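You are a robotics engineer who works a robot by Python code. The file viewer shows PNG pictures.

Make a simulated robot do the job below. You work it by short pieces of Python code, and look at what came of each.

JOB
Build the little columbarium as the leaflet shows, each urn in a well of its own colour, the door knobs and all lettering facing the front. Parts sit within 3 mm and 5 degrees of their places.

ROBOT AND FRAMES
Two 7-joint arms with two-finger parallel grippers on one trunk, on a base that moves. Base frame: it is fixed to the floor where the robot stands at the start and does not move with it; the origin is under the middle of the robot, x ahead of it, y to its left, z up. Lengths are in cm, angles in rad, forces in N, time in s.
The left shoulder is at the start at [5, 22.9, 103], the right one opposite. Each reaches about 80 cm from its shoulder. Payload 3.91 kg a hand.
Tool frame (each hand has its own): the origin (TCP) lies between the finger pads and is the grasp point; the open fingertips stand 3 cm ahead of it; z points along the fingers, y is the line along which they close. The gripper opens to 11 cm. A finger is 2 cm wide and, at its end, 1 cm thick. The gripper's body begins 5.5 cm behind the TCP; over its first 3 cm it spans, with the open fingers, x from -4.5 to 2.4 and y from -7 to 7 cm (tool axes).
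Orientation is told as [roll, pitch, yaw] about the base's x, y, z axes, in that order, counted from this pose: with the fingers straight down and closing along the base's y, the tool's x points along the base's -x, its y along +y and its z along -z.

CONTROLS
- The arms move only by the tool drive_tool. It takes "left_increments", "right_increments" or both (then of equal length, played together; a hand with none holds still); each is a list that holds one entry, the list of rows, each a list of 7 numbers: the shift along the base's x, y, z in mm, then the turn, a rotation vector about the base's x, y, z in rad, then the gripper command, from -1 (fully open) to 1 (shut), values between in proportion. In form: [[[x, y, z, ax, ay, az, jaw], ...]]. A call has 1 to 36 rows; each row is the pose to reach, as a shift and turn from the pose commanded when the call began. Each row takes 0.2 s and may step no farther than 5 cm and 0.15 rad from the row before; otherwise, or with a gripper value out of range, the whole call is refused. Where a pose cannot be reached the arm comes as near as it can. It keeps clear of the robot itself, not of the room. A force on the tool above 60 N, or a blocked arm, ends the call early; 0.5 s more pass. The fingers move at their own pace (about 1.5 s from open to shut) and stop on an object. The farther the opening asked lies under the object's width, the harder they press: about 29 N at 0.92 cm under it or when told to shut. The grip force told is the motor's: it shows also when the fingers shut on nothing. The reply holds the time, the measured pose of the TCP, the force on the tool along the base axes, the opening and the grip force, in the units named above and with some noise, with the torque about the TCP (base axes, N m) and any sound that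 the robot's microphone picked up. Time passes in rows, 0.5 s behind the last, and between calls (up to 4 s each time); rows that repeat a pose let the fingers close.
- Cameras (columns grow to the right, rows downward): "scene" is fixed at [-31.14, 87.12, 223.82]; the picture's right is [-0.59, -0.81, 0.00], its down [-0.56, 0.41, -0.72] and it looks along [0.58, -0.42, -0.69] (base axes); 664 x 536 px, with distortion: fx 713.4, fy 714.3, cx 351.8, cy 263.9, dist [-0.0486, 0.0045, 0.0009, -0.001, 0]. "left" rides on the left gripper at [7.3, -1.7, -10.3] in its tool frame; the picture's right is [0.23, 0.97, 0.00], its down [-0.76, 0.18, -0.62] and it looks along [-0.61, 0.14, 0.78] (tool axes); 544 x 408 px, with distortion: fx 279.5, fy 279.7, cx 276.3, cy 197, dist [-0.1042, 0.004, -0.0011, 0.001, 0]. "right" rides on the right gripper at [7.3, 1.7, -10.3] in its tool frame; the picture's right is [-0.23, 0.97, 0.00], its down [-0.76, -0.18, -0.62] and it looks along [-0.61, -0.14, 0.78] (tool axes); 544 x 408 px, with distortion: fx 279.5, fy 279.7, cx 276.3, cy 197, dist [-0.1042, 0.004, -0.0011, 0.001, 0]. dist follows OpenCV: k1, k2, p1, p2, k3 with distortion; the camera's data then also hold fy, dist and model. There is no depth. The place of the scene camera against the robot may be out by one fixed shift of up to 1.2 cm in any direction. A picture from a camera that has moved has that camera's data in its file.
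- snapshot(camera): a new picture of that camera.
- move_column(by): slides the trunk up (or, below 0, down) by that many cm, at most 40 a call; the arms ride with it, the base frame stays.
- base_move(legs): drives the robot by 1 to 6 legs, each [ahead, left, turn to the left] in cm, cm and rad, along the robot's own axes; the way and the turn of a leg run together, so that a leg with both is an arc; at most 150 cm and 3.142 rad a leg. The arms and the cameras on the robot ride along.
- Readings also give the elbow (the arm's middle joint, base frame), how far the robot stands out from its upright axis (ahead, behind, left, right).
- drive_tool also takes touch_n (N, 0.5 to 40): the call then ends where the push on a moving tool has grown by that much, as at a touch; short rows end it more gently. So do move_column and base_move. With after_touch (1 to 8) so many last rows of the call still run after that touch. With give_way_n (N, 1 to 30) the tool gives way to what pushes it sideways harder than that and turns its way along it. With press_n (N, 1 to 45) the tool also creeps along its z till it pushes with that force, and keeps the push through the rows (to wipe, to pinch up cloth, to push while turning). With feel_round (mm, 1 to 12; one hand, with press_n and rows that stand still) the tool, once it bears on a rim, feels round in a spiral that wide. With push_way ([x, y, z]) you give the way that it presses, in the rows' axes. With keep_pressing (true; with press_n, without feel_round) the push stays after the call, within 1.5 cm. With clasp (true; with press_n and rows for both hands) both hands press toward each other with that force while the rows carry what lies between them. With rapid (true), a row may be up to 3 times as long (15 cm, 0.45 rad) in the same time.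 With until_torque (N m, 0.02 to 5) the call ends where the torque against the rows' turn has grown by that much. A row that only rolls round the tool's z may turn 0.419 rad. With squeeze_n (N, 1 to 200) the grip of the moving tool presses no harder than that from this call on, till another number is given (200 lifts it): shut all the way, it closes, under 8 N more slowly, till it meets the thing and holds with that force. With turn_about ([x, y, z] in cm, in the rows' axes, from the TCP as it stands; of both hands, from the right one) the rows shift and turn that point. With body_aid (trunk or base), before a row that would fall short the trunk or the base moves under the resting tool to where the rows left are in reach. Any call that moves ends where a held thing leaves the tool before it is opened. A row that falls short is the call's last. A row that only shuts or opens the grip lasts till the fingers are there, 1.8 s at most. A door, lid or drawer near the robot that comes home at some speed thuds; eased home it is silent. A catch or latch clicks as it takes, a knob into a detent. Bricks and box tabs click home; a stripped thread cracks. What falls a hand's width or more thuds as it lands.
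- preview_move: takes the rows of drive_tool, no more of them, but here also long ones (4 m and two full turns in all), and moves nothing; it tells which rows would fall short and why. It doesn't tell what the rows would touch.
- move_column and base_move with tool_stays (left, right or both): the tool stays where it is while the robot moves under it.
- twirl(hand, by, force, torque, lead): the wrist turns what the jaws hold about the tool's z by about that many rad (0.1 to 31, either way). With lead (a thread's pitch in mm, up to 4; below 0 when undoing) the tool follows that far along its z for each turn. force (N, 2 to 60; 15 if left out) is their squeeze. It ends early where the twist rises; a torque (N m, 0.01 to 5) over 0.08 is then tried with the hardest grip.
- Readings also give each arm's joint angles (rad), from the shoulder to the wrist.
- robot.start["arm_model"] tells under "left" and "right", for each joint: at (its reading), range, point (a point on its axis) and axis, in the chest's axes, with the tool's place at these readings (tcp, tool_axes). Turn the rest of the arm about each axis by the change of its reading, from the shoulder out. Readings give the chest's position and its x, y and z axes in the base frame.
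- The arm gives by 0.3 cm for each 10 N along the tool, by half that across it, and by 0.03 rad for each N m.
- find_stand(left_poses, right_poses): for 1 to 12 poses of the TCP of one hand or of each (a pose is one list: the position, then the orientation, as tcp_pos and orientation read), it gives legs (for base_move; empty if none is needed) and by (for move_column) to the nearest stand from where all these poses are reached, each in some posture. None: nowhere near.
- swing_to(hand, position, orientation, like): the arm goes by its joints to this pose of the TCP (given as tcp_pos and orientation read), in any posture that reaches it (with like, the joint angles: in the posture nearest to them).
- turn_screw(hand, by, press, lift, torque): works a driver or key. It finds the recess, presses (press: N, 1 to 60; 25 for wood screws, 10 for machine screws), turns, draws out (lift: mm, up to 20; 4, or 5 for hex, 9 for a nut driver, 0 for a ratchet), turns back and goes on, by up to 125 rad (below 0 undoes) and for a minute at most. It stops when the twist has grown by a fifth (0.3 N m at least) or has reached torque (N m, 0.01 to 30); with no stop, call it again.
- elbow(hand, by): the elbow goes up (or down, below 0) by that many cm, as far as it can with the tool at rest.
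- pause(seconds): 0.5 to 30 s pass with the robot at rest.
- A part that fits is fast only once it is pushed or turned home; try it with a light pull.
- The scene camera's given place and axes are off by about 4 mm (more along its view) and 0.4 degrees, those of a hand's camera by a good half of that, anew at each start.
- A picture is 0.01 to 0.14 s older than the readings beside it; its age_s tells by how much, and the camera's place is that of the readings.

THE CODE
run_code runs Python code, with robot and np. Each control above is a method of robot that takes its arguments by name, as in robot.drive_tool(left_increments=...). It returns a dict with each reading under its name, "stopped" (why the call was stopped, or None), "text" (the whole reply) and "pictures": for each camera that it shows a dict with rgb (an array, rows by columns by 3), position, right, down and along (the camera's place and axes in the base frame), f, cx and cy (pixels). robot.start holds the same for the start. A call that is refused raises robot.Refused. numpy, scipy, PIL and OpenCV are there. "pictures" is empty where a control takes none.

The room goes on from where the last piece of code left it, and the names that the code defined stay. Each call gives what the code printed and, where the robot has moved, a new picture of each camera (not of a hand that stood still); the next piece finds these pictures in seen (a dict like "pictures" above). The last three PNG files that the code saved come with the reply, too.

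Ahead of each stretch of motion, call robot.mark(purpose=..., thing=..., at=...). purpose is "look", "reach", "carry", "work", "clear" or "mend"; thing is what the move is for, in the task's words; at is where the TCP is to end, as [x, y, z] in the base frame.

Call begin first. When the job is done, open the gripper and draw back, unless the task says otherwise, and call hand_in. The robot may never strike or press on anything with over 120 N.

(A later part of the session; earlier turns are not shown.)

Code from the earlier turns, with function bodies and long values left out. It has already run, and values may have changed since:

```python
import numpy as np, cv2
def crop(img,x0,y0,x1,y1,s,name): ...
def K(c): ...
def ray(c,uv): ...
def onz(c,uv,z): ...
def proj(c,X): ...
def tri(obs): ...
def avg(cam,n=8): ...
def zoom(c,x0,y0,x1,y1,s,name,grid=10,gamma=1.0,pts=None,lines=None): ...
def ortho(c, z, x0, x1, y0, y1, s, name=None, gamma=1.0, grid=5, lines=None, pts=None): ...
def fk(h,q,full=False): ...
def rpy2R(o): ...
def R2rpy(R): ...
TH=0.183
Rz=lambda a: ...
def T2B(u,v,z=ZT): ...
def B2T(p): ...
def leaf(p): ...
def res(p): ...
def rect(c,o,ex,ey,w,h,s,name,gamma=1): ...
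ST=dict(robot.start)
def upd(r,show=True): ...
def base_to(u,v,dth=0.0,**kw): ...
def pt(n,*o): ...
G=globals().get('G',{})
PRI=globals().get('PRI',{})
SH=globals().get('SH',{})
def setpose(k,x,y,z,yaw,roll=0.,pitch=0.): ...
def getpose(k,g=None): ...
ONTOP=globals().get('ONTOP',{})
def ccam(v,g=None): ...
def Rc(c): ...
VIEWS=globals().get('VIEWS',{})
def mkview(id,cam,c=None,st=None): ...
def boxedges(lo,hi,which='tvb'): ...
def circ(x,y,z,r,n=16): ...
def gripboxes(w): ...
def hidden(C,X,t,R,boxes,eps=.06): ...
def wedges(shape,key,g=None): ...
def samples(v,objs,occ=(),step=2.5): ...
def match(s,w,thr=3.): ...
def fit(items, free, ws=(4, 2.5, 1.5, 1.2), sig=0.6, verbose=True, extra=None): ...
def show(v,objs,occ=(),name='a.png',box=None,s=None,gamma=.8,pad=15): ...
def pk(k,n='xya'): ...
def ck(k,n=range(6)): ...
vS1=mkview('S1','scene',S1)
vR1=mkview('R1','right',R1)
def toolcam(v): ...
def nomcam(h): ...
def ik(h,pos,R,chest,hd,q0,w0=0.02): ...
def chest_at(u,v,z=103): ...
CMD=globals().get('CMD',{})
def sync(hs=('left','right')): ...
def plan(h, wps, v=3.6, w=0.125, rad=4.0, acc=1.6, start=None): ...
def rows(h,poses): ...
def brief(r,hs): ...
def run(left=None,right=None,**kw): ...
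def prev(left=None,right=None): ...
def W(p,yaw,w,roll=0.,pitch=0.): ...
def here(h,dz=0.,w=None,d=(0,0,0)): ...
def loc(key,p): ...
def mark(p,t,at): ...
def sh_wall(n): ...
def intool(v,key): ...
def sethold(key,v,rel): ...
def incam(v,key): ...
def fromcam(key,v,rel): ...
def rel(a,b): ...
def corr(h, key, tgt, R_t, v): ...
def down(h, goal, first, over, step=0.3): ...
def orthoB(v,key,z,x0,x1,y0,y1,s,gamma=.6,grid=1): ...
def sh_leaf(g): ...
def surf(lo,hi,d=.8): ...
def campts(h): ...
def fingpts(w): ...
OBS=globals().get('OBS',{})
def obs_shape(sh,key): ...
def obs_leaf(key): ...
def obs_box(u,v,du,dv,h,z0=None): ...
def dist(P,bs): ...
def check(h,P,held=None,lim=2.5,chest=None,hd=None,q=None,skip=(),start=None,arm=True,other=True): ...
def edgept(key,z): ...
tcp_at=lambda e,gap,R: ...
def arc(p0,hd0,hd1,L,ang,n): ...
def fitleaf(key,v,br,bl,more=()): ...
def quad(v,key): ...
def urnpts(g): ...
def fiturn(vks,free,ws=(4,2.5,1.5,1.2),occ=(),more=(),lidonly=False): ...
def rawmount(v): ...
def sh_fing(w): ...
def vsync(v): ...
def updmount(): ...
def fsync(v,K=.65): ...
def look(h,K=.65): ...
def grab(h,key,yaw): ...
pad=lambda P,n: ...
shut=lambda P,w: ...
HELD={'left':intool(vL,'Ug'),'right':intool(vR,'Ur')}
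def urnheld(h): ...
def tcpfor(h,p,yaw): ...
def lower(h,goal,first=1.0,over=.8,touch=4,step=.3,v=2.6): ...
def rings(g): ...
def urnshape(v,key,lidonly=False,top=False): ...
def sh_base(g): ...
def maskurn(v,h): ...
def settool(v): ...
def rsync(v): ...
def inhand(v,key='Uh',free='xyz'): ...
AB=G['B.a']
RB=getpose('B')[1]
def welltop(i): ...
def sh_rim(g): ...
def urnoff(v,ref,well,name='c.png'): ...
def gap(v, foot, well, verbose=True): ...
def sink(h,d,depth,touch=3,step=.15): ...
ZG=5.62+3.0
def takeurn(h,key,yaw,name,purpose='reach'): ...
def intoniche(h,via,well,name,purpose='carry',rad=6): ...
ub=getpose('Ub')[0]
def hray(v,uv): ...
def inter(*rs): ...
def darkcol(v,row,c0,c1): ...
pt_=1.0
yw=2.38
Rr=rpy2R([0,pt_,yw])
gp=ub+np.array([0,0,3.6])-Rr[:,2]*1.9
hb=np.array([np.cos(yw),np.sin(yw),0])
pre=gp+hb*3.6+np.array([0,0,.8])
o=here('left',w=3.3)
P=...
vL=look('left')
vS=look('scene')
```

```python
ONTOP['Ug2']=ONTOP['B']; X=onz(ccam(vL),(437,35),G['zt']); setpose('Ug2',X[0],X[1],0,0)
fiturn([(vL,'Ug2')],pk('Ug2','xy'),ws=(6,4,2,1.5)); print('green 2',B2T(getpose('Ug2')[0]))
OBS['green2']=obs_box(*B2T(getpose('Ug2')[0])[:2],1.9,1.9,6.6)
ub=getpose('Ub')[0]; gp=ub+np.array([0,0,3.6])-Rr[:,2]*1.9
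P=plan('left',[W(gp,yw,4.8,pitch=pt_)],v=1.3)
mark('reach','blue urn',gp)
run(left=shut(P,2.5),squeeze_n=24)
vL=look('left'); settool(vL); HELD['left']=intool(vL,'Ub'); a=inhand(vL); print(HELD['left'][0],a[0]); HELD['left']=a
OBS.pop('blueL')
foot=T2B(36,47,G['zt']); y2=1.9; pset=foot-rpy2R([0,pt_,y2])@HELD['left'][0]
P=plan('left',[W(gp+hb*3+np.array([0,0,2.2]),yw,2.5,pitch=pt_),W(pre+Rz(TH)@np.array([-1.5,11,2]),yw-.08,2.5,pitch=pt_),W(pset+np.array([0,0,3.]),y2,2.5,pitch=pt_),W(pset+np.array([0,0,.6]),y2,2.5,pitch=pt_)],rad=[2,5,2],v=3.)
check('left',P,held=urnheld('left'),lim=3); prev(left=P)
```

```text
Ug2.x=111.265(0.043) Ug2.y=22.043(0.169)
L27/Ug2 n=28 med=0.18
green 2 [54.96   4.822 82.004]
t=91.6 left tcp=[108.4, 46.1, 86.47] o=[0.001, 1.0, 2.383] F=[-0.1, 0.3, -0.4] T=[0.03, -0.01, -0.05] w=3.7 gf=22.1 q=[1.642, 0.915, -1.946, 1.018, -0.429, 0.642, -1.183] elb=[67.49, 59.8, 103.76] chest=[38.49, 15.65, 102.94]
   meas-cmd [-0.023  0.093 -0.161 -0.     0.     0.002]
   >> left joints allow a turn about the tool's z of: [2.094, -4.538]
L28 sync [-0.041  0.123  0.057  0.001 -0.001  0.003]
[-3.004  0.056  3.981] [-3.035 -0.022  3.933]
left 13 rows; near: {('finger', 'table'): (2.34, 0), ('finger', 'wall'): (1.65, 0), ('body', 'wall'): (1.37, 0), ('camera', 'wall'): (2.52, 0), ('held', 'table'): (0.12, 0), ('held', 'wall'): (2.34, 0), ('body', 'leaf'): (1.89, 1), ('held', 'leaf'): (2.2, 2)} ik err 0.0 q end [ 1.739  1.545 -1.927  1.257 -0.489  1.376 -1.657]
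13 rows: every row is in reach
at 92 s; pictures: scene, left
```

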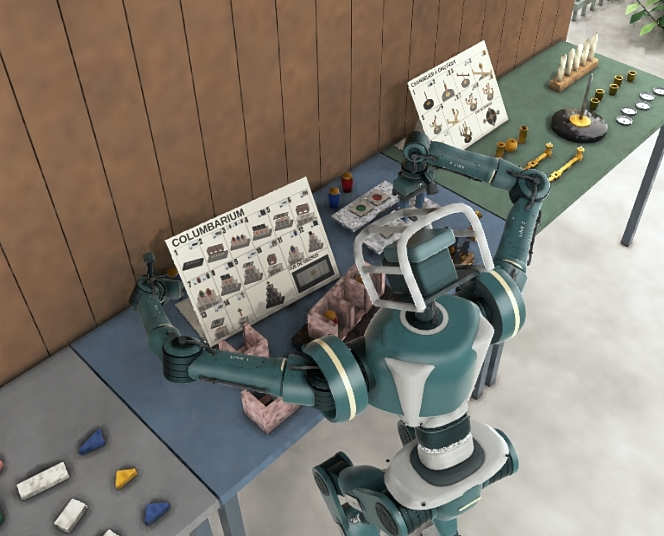

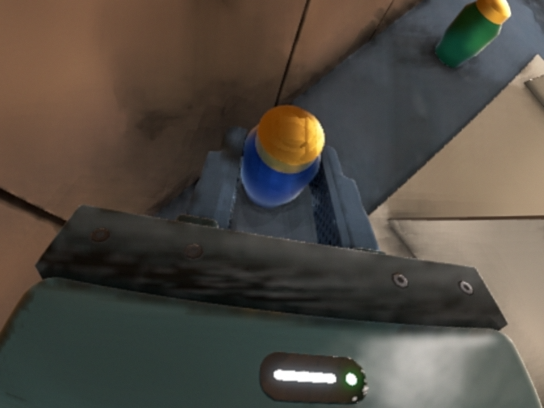

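```python
fiturn([(vL,'Ug2'),(VIEWS['L27'],'Ug2')],pk('Ug2','xy'),ws=(4,2,1.5)); print('green 2',B2T(getpose('Ug2')[0]))
mark('carry','blue urn',pset)
run(left=P)
def touchdown(h,depth=1.5,touch=3,step=.25):
    c0=CMD[h].copy(); z0=ST[h+'_tcp_pos'][2]
    r=run(**{h:[here(h,dz=-d) for d in np.arange(step,depth+.01,step)]},touch_n=touch); dz=ST[h+'_tcp_pos'][2]-z0; print('down',round(-dz,2))
    if r['stopped']: CMD[h]=c0+np.r_[0,0,dz,0,0,0]
    return r
r=touchdown('left'); assert r['stopped']
vL=look('left'); a=inhand(vL); print(a[0],G['Uh.z']-G['zt']); assert abs(G['Uh.z']-G['zt'])<.3
setpose('Ub',G['Uh.x'],G['Uh.y'],0,0); pu=getpose('Ub')[0]+np.array([0,0,ZG+2.])
o=here('left',w=5.)
P=np.r_[[o],plan('left',[W(CMD['left'][:3]+np.array([0,0,5.]),y2-.2,5,pitch=.7),W(pu,.8,4.6)],start=o,rad=[2],w=.125)]
check('left',P,lim=3)
mark('reach','blue urn',pu)
run(left=P)
vL=look('left'); fiturn([(vL,'Ub')],pk('Ub','xy'))
show(vL,[urnshape(vL,'Ub')],name='a.png',pad=40,s=4)
```

```text
Ug2.x=111.227(0.028) Ug2.y=22.217(0.106)
L28/Ug2 n=46 med=0.39 | L27/Ug2 n=29 med=0.49
green 2 [54.954  5.    82.004]
t=94.6 left tcp=[84.48, 61.56, 87.23] o=[-0.018, 1.005, 1.889] F=[-0.2, 0.3, -0.8] T=[0.02, 0.01, 0.03] w=3.7 gf=21.7 q=[1.695, 1.548, -1.887, 1.26, -0.485, 1.365, -1.669] elb=[50.52, 68.59, 102.63] chest=[38.5, 15.66, 102.98]
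   meas-cmd [ 0.095 -0.079 -0.052 -0.002 -0.011  0.004]
   >> left joints allow a turn about the tool's z of: [1.222, -4.538]
t=96.0 left tcp=[84.44, 61.66, 86.59] o=[-0.016, 1.001, 1.89] F=[-0.3, -0.3, 0.8] T=[0.01, 0.04, -0.01] w=3.7 gf=22.1 q=[1.679, 1.545, -1.892, 1.257, -0.475, 1.356, -1.684] elb=[50.99, 68.54, 102.8] chest=[38.49, 15.65, 102.97]
   meas-cmd [ 0.055  0.021  0.808  0.002 -0.009  0.003]
STOPPED: stopped in row 5 (left hand): the force on the tool changed by as much as was asked; the commanded pose now lies on the row's line, as far along as the tool got
   >> left joints allow a turn about the tool's z of: [1.222, -4.538]
   >> stopped in row 5 (left hand): the force on the tool changed by as much as was asked; the commanded pose now lies on the row's line, as far along as the tool got
down 0.64
L29 sync [ 0.066  0.072  0.06  -0.016  0.001 -0.009]
[-3.039 -0.019  3.94 ] 0.01737292140325053
left 15 rows; near: {('finger', 'table'): (2.14, 0)} ik err 0.0 q end [ 1.991  1.339 -1.807  1.558 -1.478  1.746 -2.041]
t=99.9 left tcp=[85.15, 60.06, 92.44] o=[0.007, -0.004, 0.8] F=[-0.2, 0.1, -0.7] T=[-0.01, 0.02, 0.0] w=4.58 gf=0.0 q=[1.979, 1.337, -1.799, 1.562, -1.484, 1.745, -2.039] elb=[56.39, 66.61, 106.19] chest=[38.49, 15.65, 102.98]
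   meas-cmd [ 0.085 -0.078 -0.184  0.008  0.002  0.   ]
   >> left joints allow a turn about the tool's z of: [0.873, -5.061]
L30 sync [-0.003 -0.144 -0.01   0.007 -0.003  0.   ]
Ub.x=85.042(0.015) Ub.y=60.066(0.016)
L30/Ub n=87 med=0.17
at 100 s; pictures: scene, left, a.png
```

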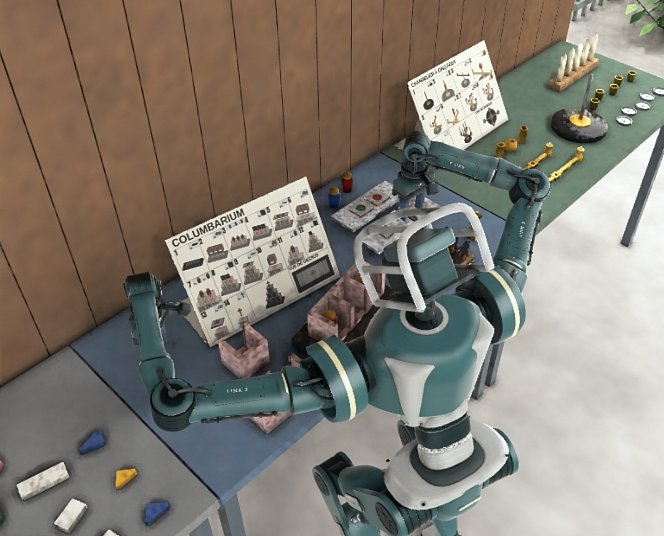

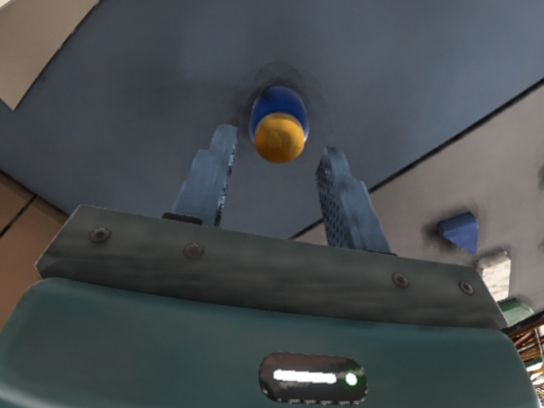

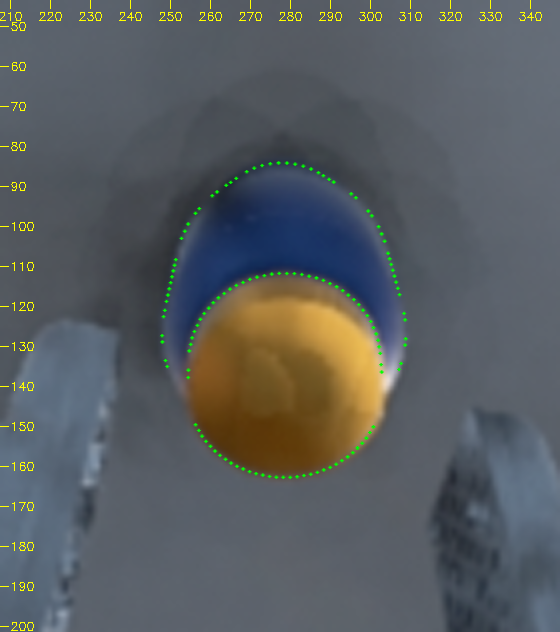

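```python
zoom(VIEWS['R11'],60,0,320,130,5.2,'a.png',gamma=.6); zoom(vR1,110,90,270,210,8,'b.png',gamma=.6); zoom(vS1,395,225,490,300,12,'c.png',gamma=.6)
for k in('R1','R2','R6','R11'): print(k,B2T(ccam(VIEWS[k])['position']))
```

```text
R1 [ -8.231 -12.403 121.916]
R2 [  0.993  -9.285 121.995]
R6 [  6.569 -25.16  114.657]
R11 [ 10.084 -21.508 113.99 ]
at 100 s; pictures: a.png, b.png, c.png
```

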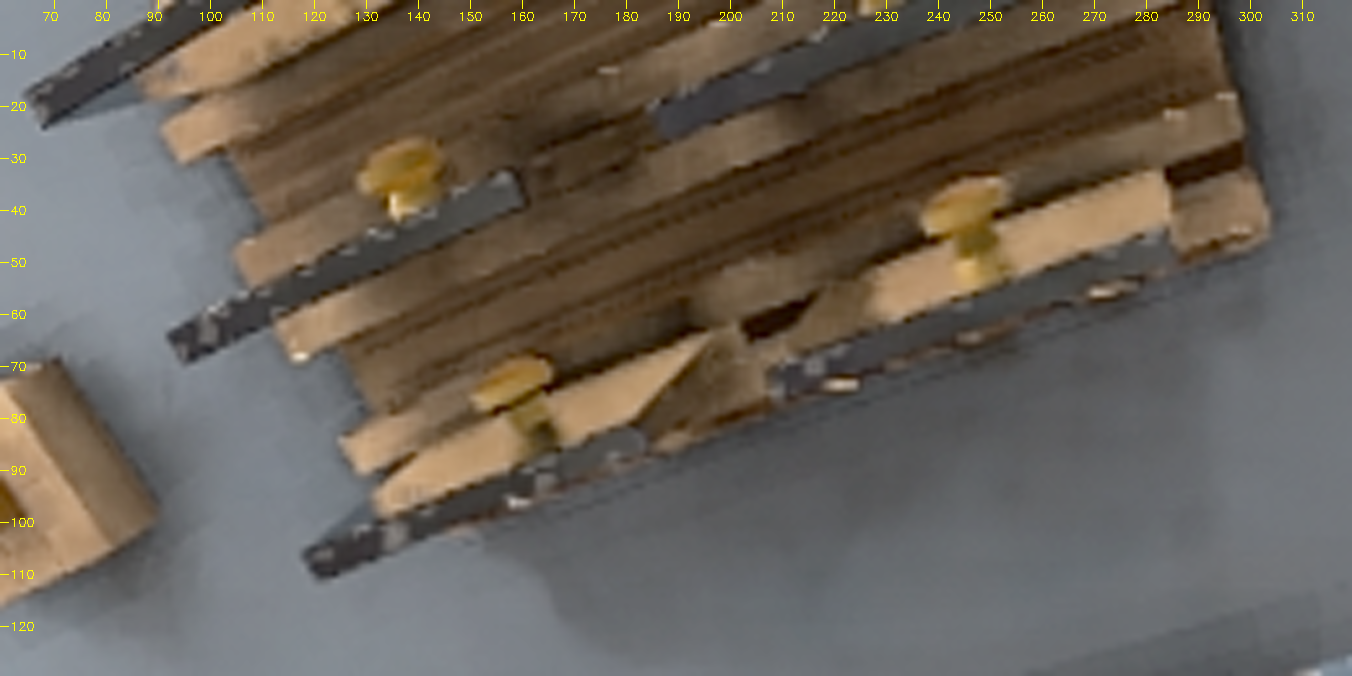

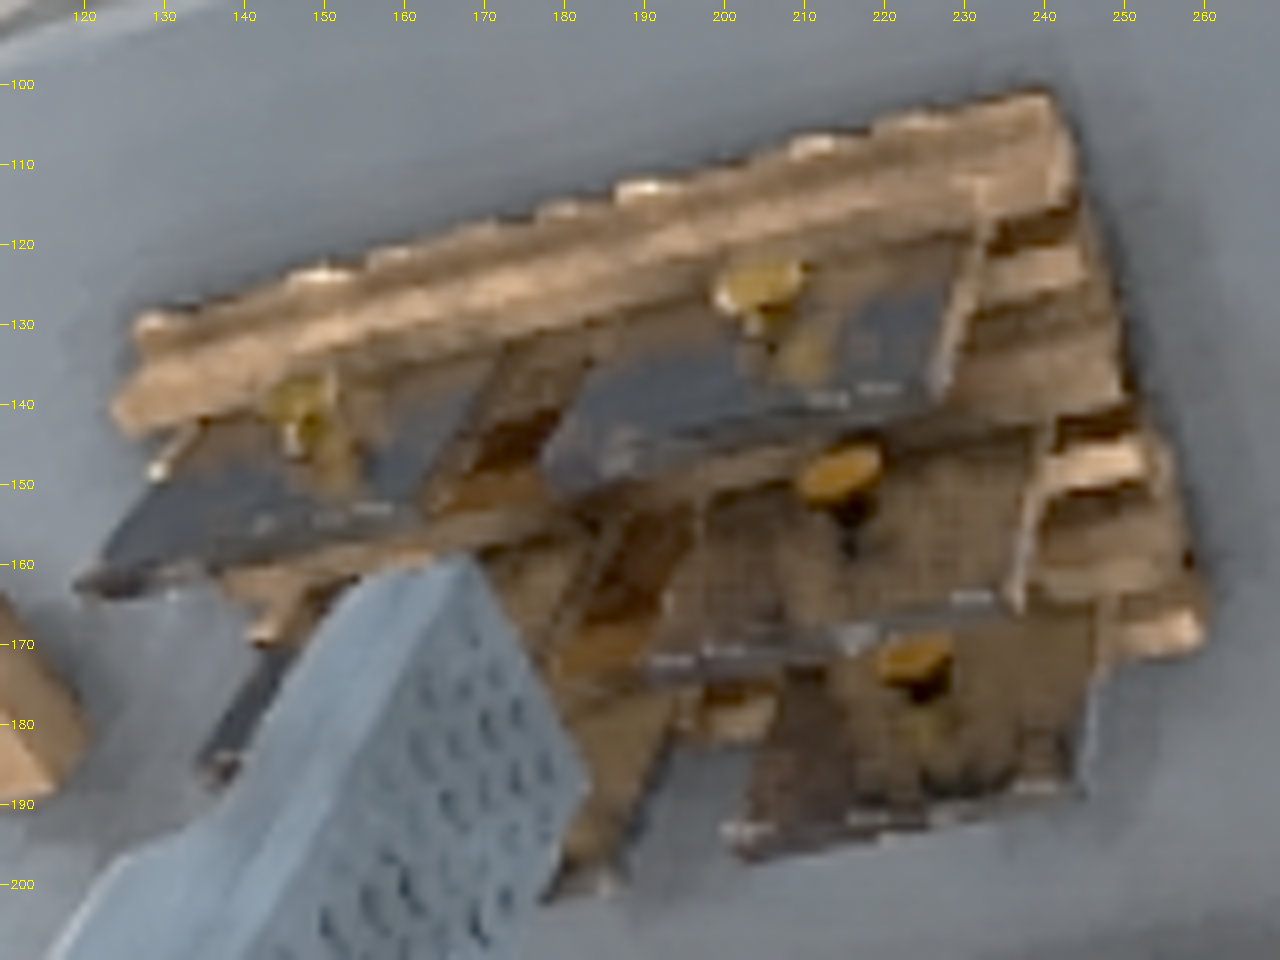

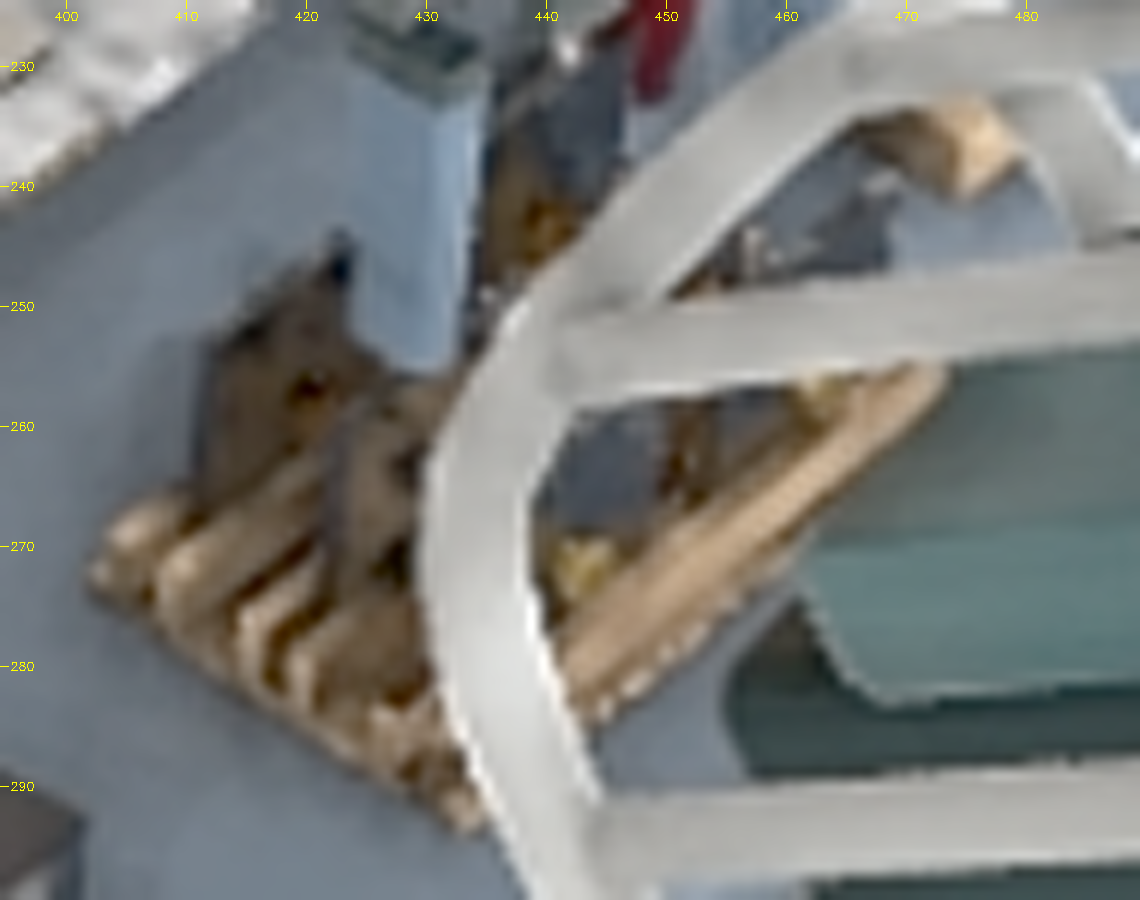

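```python
C={k:ccam(VIEWS[k]) for k in('R1','R2','R6','R11')}
def tp(n,**o):
    X,e=tri([(C[k],uv) for k,uv in o.items()]); print(n,B2T(X),np.abs(e).max()); return X
tp('back-left top R',R11=(207,73),R6=(286,94),R1=(201,195))
tp('back-left top L',R11=(285,46),R6=(355,60),R1=(244,188))
tp('back-right top R',R11=(120,108),R6=(203,141))
tp('mid-right top R',R11=(94,66.5),R6=(176.5,107),R1=(136,185),R2=(128,174))
tp('mid-right top L',R11=(159,36),R6=(237,70))
tp('mid-left top R',R11=(185,23),R6=(260,55),R1=(190,173.5))
tp('front-right top R',R11=(66,21),R6=(147,68),R1=(119,162),R2=(107,153))
tp('knob back-left',R11=(245.5,39),R6=(309,56),R1=(223.5,171.5))
tp('knob mid-right',R11=(137,32),R6=(206,68))
tp('knob mid-left',R6=(287,16),R1=(214.5,148.5))
tp('rail back-left end top',R11=(301,40),R6=(358,44),R1=(258,168));
```

```text
back-left top R [ 13.976 -28.568  90.109] 2.5
back-left top L [ 14.091 -22.035  90.21 ] 1.0
back-right top R [ 14.138 -37.642  89.976] 0.5
mid-right top R [ 10.132 -37.75   89.812] 1.1
mid-right top L [ 10.168 -30.931  90.35 ] 0.9
mid-left top R [ 10.091 -28.751  89.899] 0.9
front-right top R [  6.074 -37.893  89.751] 1.7
knob back-left [ 12.99  -25.289  86.399] 1.5
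knob mid-right [  9.126 -34.582  85.717] 0.7
knob mid-left [  8.943 -25.408  86.214] 0.2
rail back-left end top [ 14.842 -20.483  84.341] 2.7
at 100 s; pictures: none, as the robot has not moved
```

```python
vL=takeurn('left','Ub',.8,'blue urn')
PL=intoniche('left',[here('left',dz=7,d=Rz(TH)@np.array([-4,0,0])),W(T2B(20,38,104.5),.55,1.5)],welltop(0),'blue urn',rad=[4,8])
YD=TH-np.pi/2
pd=T2B(6.1,-25.4,90.1+1+4.5)
PR=plan('right',[W(pd+np.array([0,0,5]),YD+.25,2.6),W(pd,YD,2.2)],rad=[3],v=2.5,w=.11)
OBS['rack']=obs_box(10.1,-29.9,5.5,9.6,8.2)
check('left',PL,held=urnheld('left'));check('right',PR); prev(left=PL,right=PR)
```

```text
t=101.6 left tcp=[85.02, 60.23, 90.41] o=[-0.003, 0.007, 0.798] F=[-0.1, 0.1, 0.4] T=[-0.01, 0.01, -0.04] w=2.85 gf=18.8 q=[1.937, 1.354, -1.808, 1.569, -1.485, 1.691, -2.046] elb=[56.08, 66.83, 105.75] chest=[38.5, 15.66, 102.97]
   meas-cmd [-0.022  0.164 -0.214 -0.007  0.003 -0.002]
   >> left joints allow a turn about the tool's z of: [0.873, -5.061]
L31 sync [-0.022  0.031 -0.057 -0.003  0.007 -0.001]
in hand [ 0.008 -0.003  8.562] [ 0.007 -0.003  8.566]
left 24 rows; near: {('held', 'table'): (0.24, 0), ('held', 'w3'): (0.88, 23), ('finger', 'w3'): (1.24, 23), ('held', 'base'): (0.51, 23)} ik err 0.0 q end [ 2.214  0.274 -1.863  1.935 -1.008  1.291 -1.212]
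right 16 rows; near: {('finger', 'rack'): (2.4, 15)} ik err 0.0 q end [ 2.348  1.273 -1.996  2.214 -1.205  1.701 -0.92 ]
24 rows: every row is in reach
at 102 s; pictures: scene, left
```

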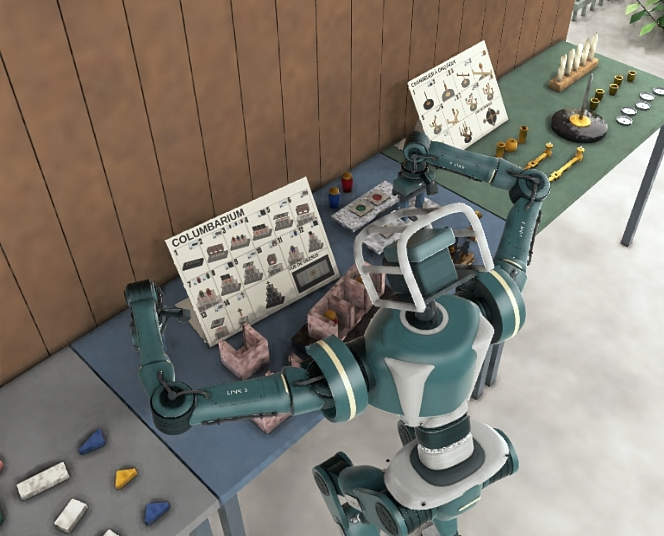

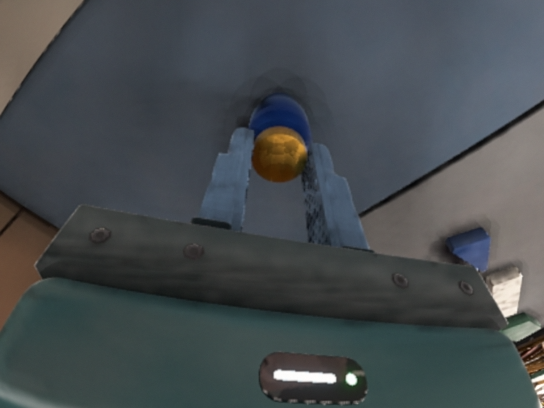

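```python
mark('carry','blue urn',PL[-1])
run(left=PL,right=PR)
vL=look('left'); vR=look('right'); d=urnoff(vL,[('w3','T1')],welltop(0)); e=gap(vL,getpose('Uh')[0],welltop(0))
zoom(vR,150,20,420,240,4.5,'a.png',gamma=.6)
```

```text
t=106.9 left tcp=[72.12, 13.57, 94.37] o=[0.002, -0.006, 0.365] F=[0.3, -0.2, -1.5] T=[-0.02, 0.04, 0.04] w=2.84 gf=22.7 q=[2.213, 0.278, -1.864, 1.944, -1.018, 1.292, -1.201] elb=[70.22, 42.75, 120.87] chest=[38.5, 15.65, 102.97]
   meas-cmd [-0.085  0.197 -0.098  0.004 -0.005  0.006]
t=106.9 right tcp=[68.88, -16.52, 95.43] o=[0.0, -0.004, -1.387] F=[0.1, 0.2, -0.1] T=[0.0, -0.04, -0.03] w=2.24 gf=0.0 q=[2.316, 1.272, -1.969, 2.215, -1.215, 1.703, -0.915] elb=[47.56, -37.24, 110.23] chest=[38.5, 15.65, 102.97]
   meas-cmd [ 0.16   0.046 -0.17  -0.004 -0.001  0.001]
   >> left joints allow a turn about the tool's z of: [1.92, -3.84]
   >> right joints allow a turn about the tool's z of: [4.014, -2.094]
L32 sync [-0.101  0.034  0.058  0.003 -0.006  0.005]
R12 sync [ 0.118  0.111 -0.025  0.    -0.004  0.001]
in hand now [ 0.064 -0.02   8.418] was [ 0.007 -0.003  8.564]
foot - well [-0.029  0.096  0.464]
15 rays; rim [0.012 0.06 ] foot [-0.066  0.095] foot-rim [-0.078  0.035]
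at 107 s; pictures: scene, right, left, c.png, a.png
```

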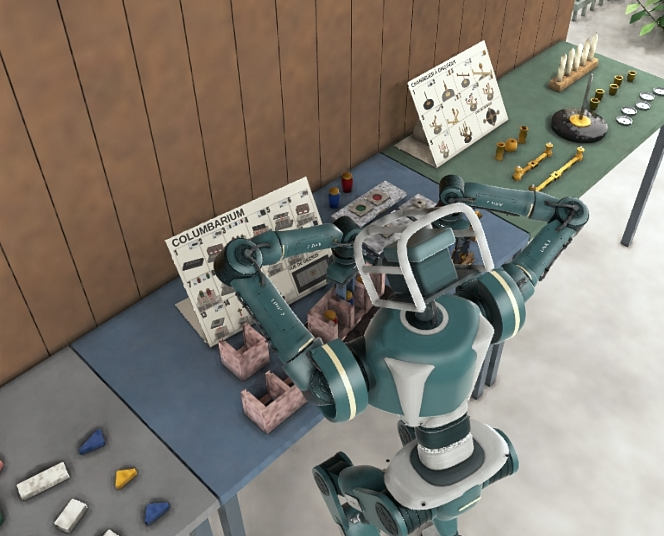

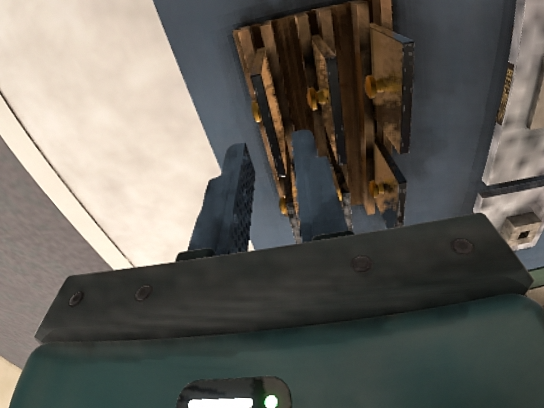

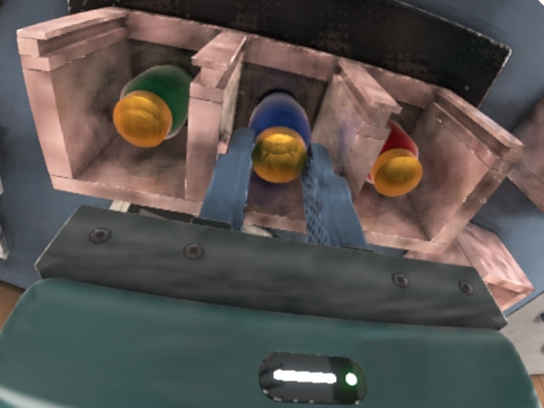

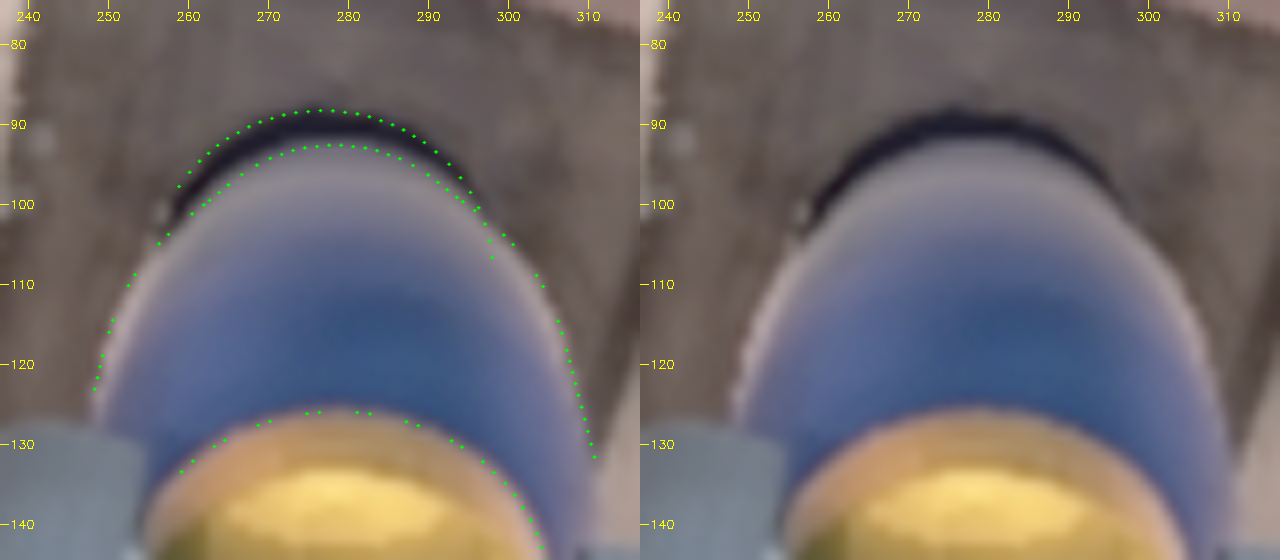

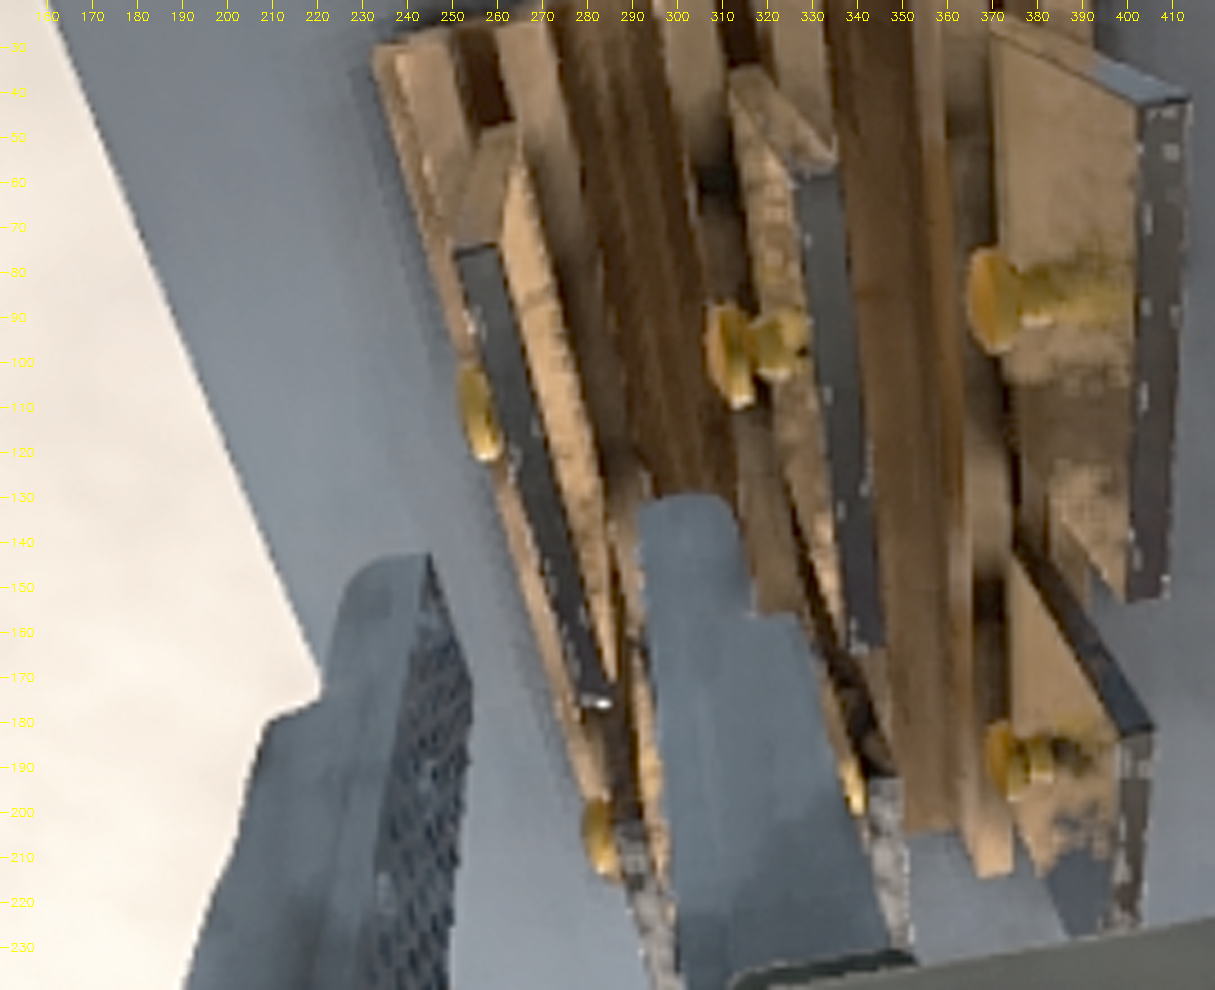

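```python
sink('left',(d[:2]+e)/2,1.5)
vL=look('left'); d=urnoff(vL,[('w3','T1')],welltop(0))
G.update(dw=6.6,dh=7.6,dt=.5,rz=.5)
def sh_door(g):
    lo,hi=(-g['dt']/2,-g['dw']/2,0),(g['dt']/2,g['dw']/2,g['dh']); return boxedges(lo,hi),[(lo,hi)]
def sh_doortop(g):
    lo,hi=(-g['dt']/2,-g['dw']/2,2.6),(g['dt']/2,g['dw']/2,g['dh']); return boxedges(lo,hi,'tv'),[(lo,hi)]
SH.update(door=sh_door,doortop=sh_doortop)
DK=[]
for i,u in enumerate((6.1,10.1,14.1)):
    for j,v in enumerate((-25.4,-34.4)):
        k=f'D{i}{j}'; X=T2B(u,v); setpose(k,X[0],X[1],0,TH); ONTOP[k]=lambda g:g['zt']+g['rz']; DK.append(k)
OD=[('doortop',k) for k in DK]
itd=[(VIEWS[k],OD) for k in('R12','R11','R6')]
fit(itd,sum([pk(k,'xy') for k in DK],[])+['dh'],ws=(4,3),verbose=False)
for k in DK: PRI[k+'.a']=(TH,.02)
fit(itd,sum([pk(k,'xya') for k in DK],[])+['dh','dw','dt']+ck('R11')+ck('R6'),ws=(2.5,2,1.5))
print([B2T(getpose(k)[0])[:2] for k in DK])
show(vR,OD,name='a.png',box=(200,10,430,240),s=4.5,gamma=.6);show(VIEWS['R6'],OD,name='b.png',gamma=.6)
```

```text
t=108.9 left tcp=[72.28, 13.34, 93.69] o=[0.002, -0.006, 0.365] F=[-0.3, 0.2, -1.1] T=[-0.03, 0.01, 0.0] w=2.84 gf=23.3 q=[2.201, 0.274, -1.871, 1.946, -1.031, 1.281, -1.196] elb=[70.7, 42.55, 120.26] chest=[38.5, 15.65, 102.97]
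   meas-cmd [ 0.106 -0.04   0.658  0.     0.     0.003]
STOPPED: stopped in row 7 (left hand): the force on the tool changed by as much as was asked; the commanded pose now lies on the row's line, as far along as the tool got
   >> left joints allow a turn about the tool's z of: [1.92, -3.84]
   >> stopped in row 7 (left hand): the force on the tool changed by as much as was asked; the commanded pose now lies on the row's line, as far along as the tool got
went down 0.68
L33 sync [ 0.002 -0.069  0.    -0.    -0.001  0.002]
in hand now [ 0.059 -0.019  8.423] was [ 0.007 -0.003  8.564]
foot - well [ 0.039 -0.03  -0.13 ]
D00.x=68.723(0.012) D00.y=-16.427(0.072) D00.a=0.184(0.004) D01.x=70.398(0.023) D01.y=-25.347(0.119) D01.a=0.188(0.005) D10.x=72.697(0.032) D10.y=-15.730(0.063) D10.a=0.185(0.005) D11.x=74.355(0.045) D11.y=-24.621(0.117) D11.a=0.184(0.005) D20.x=76.634(0.061) D20.y=-14.959(0.051) D20.a=0.185(0.004) D21.x=78.299(0.071) D21.y=-23.884(0.114) D21.a=0.183(0.006) dh=7.561(0.134) dw=6.760(0.058) dt=0.599(0.010)
R12/D00 n=106 med=0.17 | R12/D01 n=18 med=0.48 | R12/D10 n=74 med=0.32 | R12/D20 n=122 med=0.38 | R12/D21 n=45 med=0.17 | R11/D01 n=39 med=0.13 | R11/D10 n=46 med=0.45 | R11/D11 n=80 med=0.26 | R11/D20 n=74 med=0.34 | R11/D21 n=69 med=0.20 | R6/D00 n=10 med=0.72 | R6/D01 n=75 med=0.30 | R6/D10 n=72 med=0.22 | R6/D11 n=68 med=0.19 | R6/D20 n=63 med=0.19 | R6/D21 n=42 med=0.16
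[array([  6.128, -25.265]), array([  6.152, -34.34 ]), array([ 10.163, -25.302]), array([ 10.175, -34.346]), array([ 14.174, -25.26 ]), array([ 14.186, -34.339])]
at 109 s; pictures: scene, left, c.png, a.png, b.png
```

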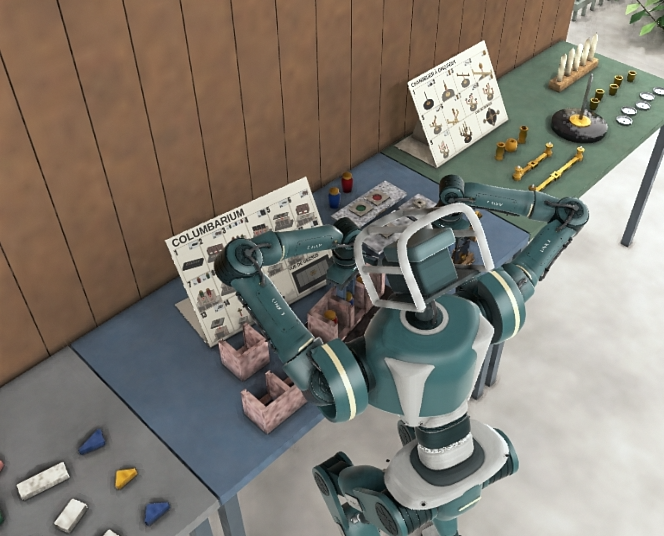

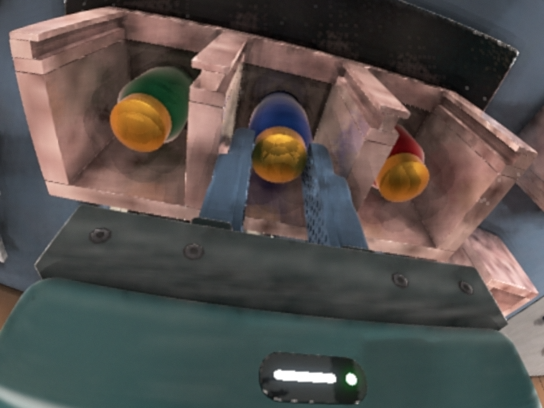

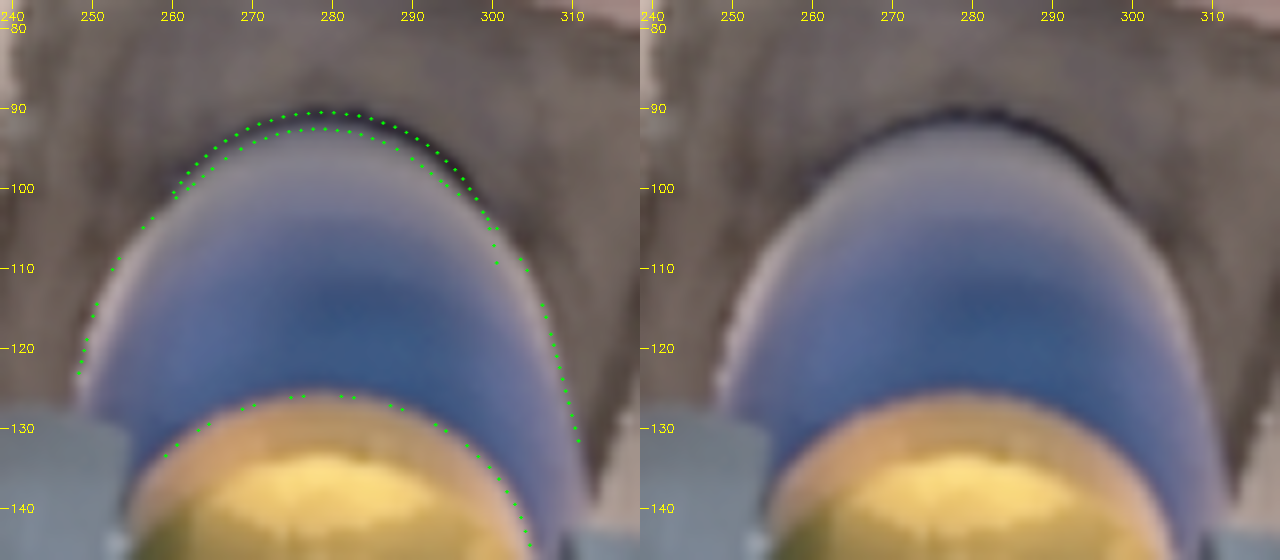

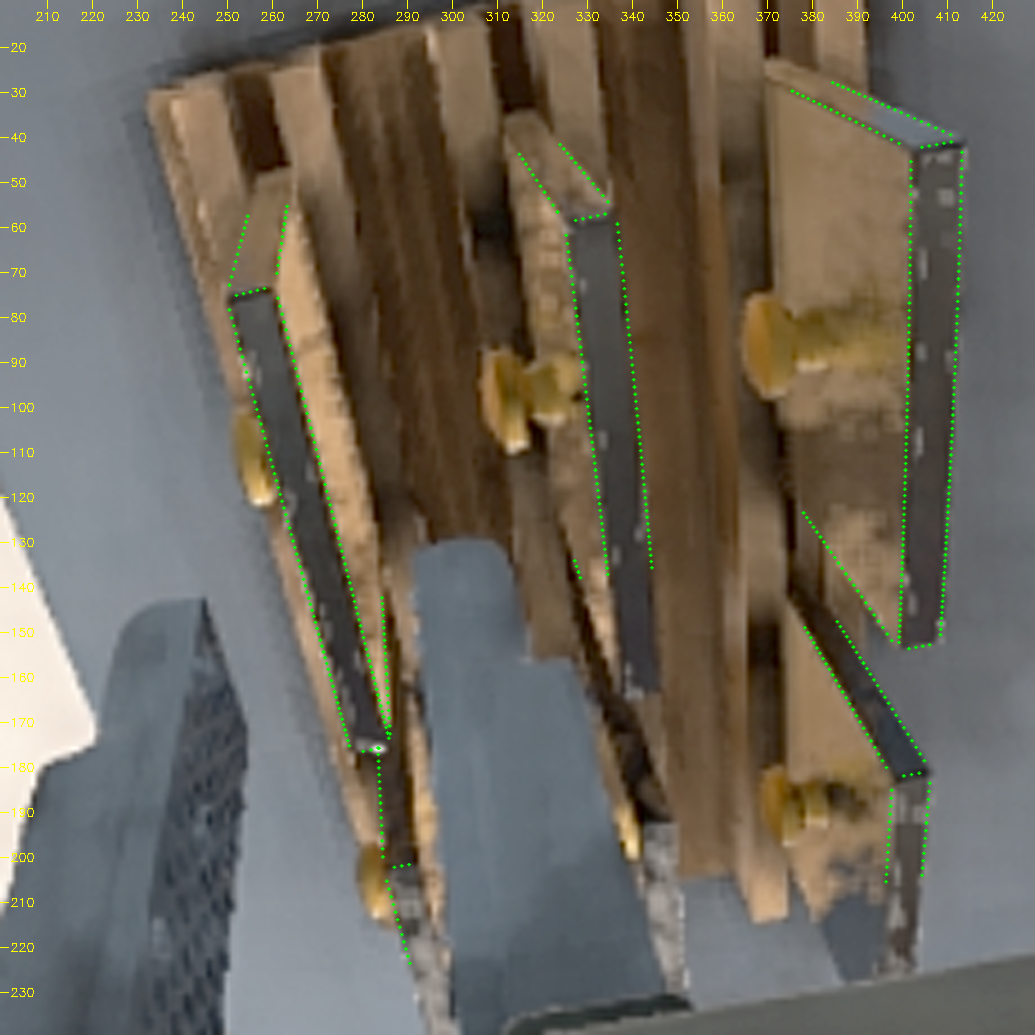

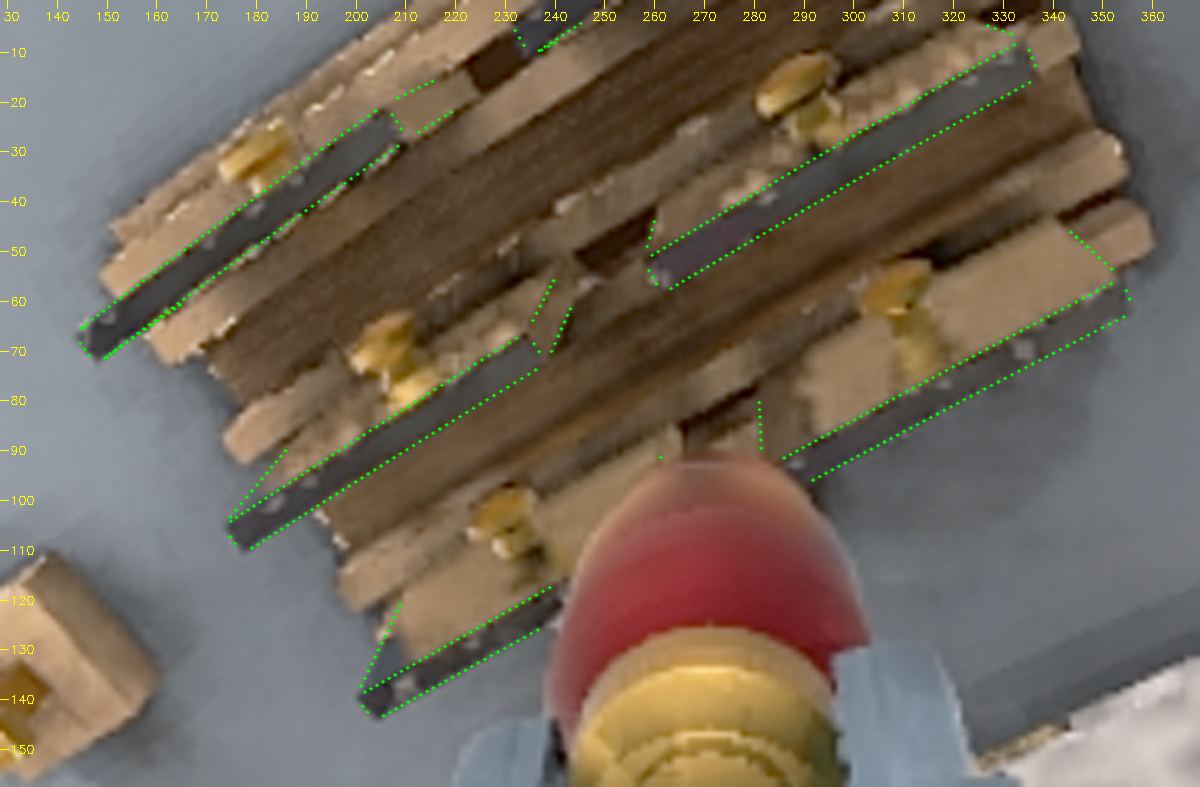

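```python
sethold('Uh',vL,HELD['left']); e=gap(vL,getpose('Uh')[0]+np.array([0,0,.1]),welltop(0))
print('green, red as they stand:')
for k,i in(('Ux',-1),('Uy',1)):
    setpose(k,*(welltop(i)-np.array([0,0,.5])),AB); fiturn([(vL,k),(VIEWS['L32'],k)],pk(k,'xyz'),occ=[('w3','T1')]); print((getpose(k)[0]-welltop(i))@RB)
```

```text
15 rays; rim [-0.027  0.006] foot [-0.022  0.009] foot-rim [0.005 0.003]
green, red as they stand:
Ux.x=74.710(0.031) Ux.y=6.445(0.014) Ux.z=85.059(0.049)
L33/Ux n=79 med=0.15 | L32/Ux n=80 med=0.17
[-0.081  0.047 -0.445]
Uy.x=69.616(0.021) Uy.y=20.218(0.090) Uy.z=85.099(0.099)
L33/Uy n=48 med=0.19 | L32/Uy n=47 med=0.14
[-0.012 -0.09  -0.405]
at 109 s; pictures: none, as the robot has not moved
```

```python
def resink(h,d,depth=.9,touch=3):
    sh=-RB@np.r_[d[:2],0]; c0=CMD[h].copy(); z0=ST[h+'_tcp_pos'][2]
    r=run(**{h:[here(h,dz=.12),here(h,dz=.12,d=sh)]+[here(h,dz=-x,d=sh) for x in np.arange(0,depth+.01,.15)]},touch_n=touch)
    dz=ST[h+'_tcp_pos'][2]-z0; print('went down',round(-dz,2))
    if r['stopped']: CMD[h]=c0+np.r_[sh[:2],dz,0,0,0]
resink('left',np.array([.055,-.015]))
vL=look('left'); d=urnoff(vL,[('w3','T1')],welltop(0))
```

```text
t=110.8 left tcp=[72.11, 13.53, 93.39] o=[0.002, -0.006, 0.365] F=[0.0, -0.1, -0.2] T=[0.02, 0.0, 0.0] w=2.83 gf=23.0 q=[2.194, 0.272, -1.873, 1.953, -1.04, 1.274, -1.187] elb=[70.79, 42.5, 120.33] chest=[38.49, 15.65, 102.97]
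   meas-cmd [-0.033  0.2    0.352  0.001  0.001  0.003]
STOPPED: stopped in row 7 (left hand): the force on the tool changed by as much as was asked; the commanded pose now lies on the row's line, as far along as the tool got
   >> left joints allow a turn about the tool's z of: [1.92, -3.84]
   >> stopped in row 7 (left hand): the force on the tool changed by as much as was asked; the commanded pose now lies on the row's line, as far along as the tool got
went down 0.3
L34 sync [-0.058  0.049 -0.09   0.002  0.001  0.002]
in hand now [ 0.042 -0.012  8.455] was [ 0.007 -0.003  8.564]
foot - well [-0.054  0.014 -0.516]
at 111 s; pictures: scene, left, c.png
```

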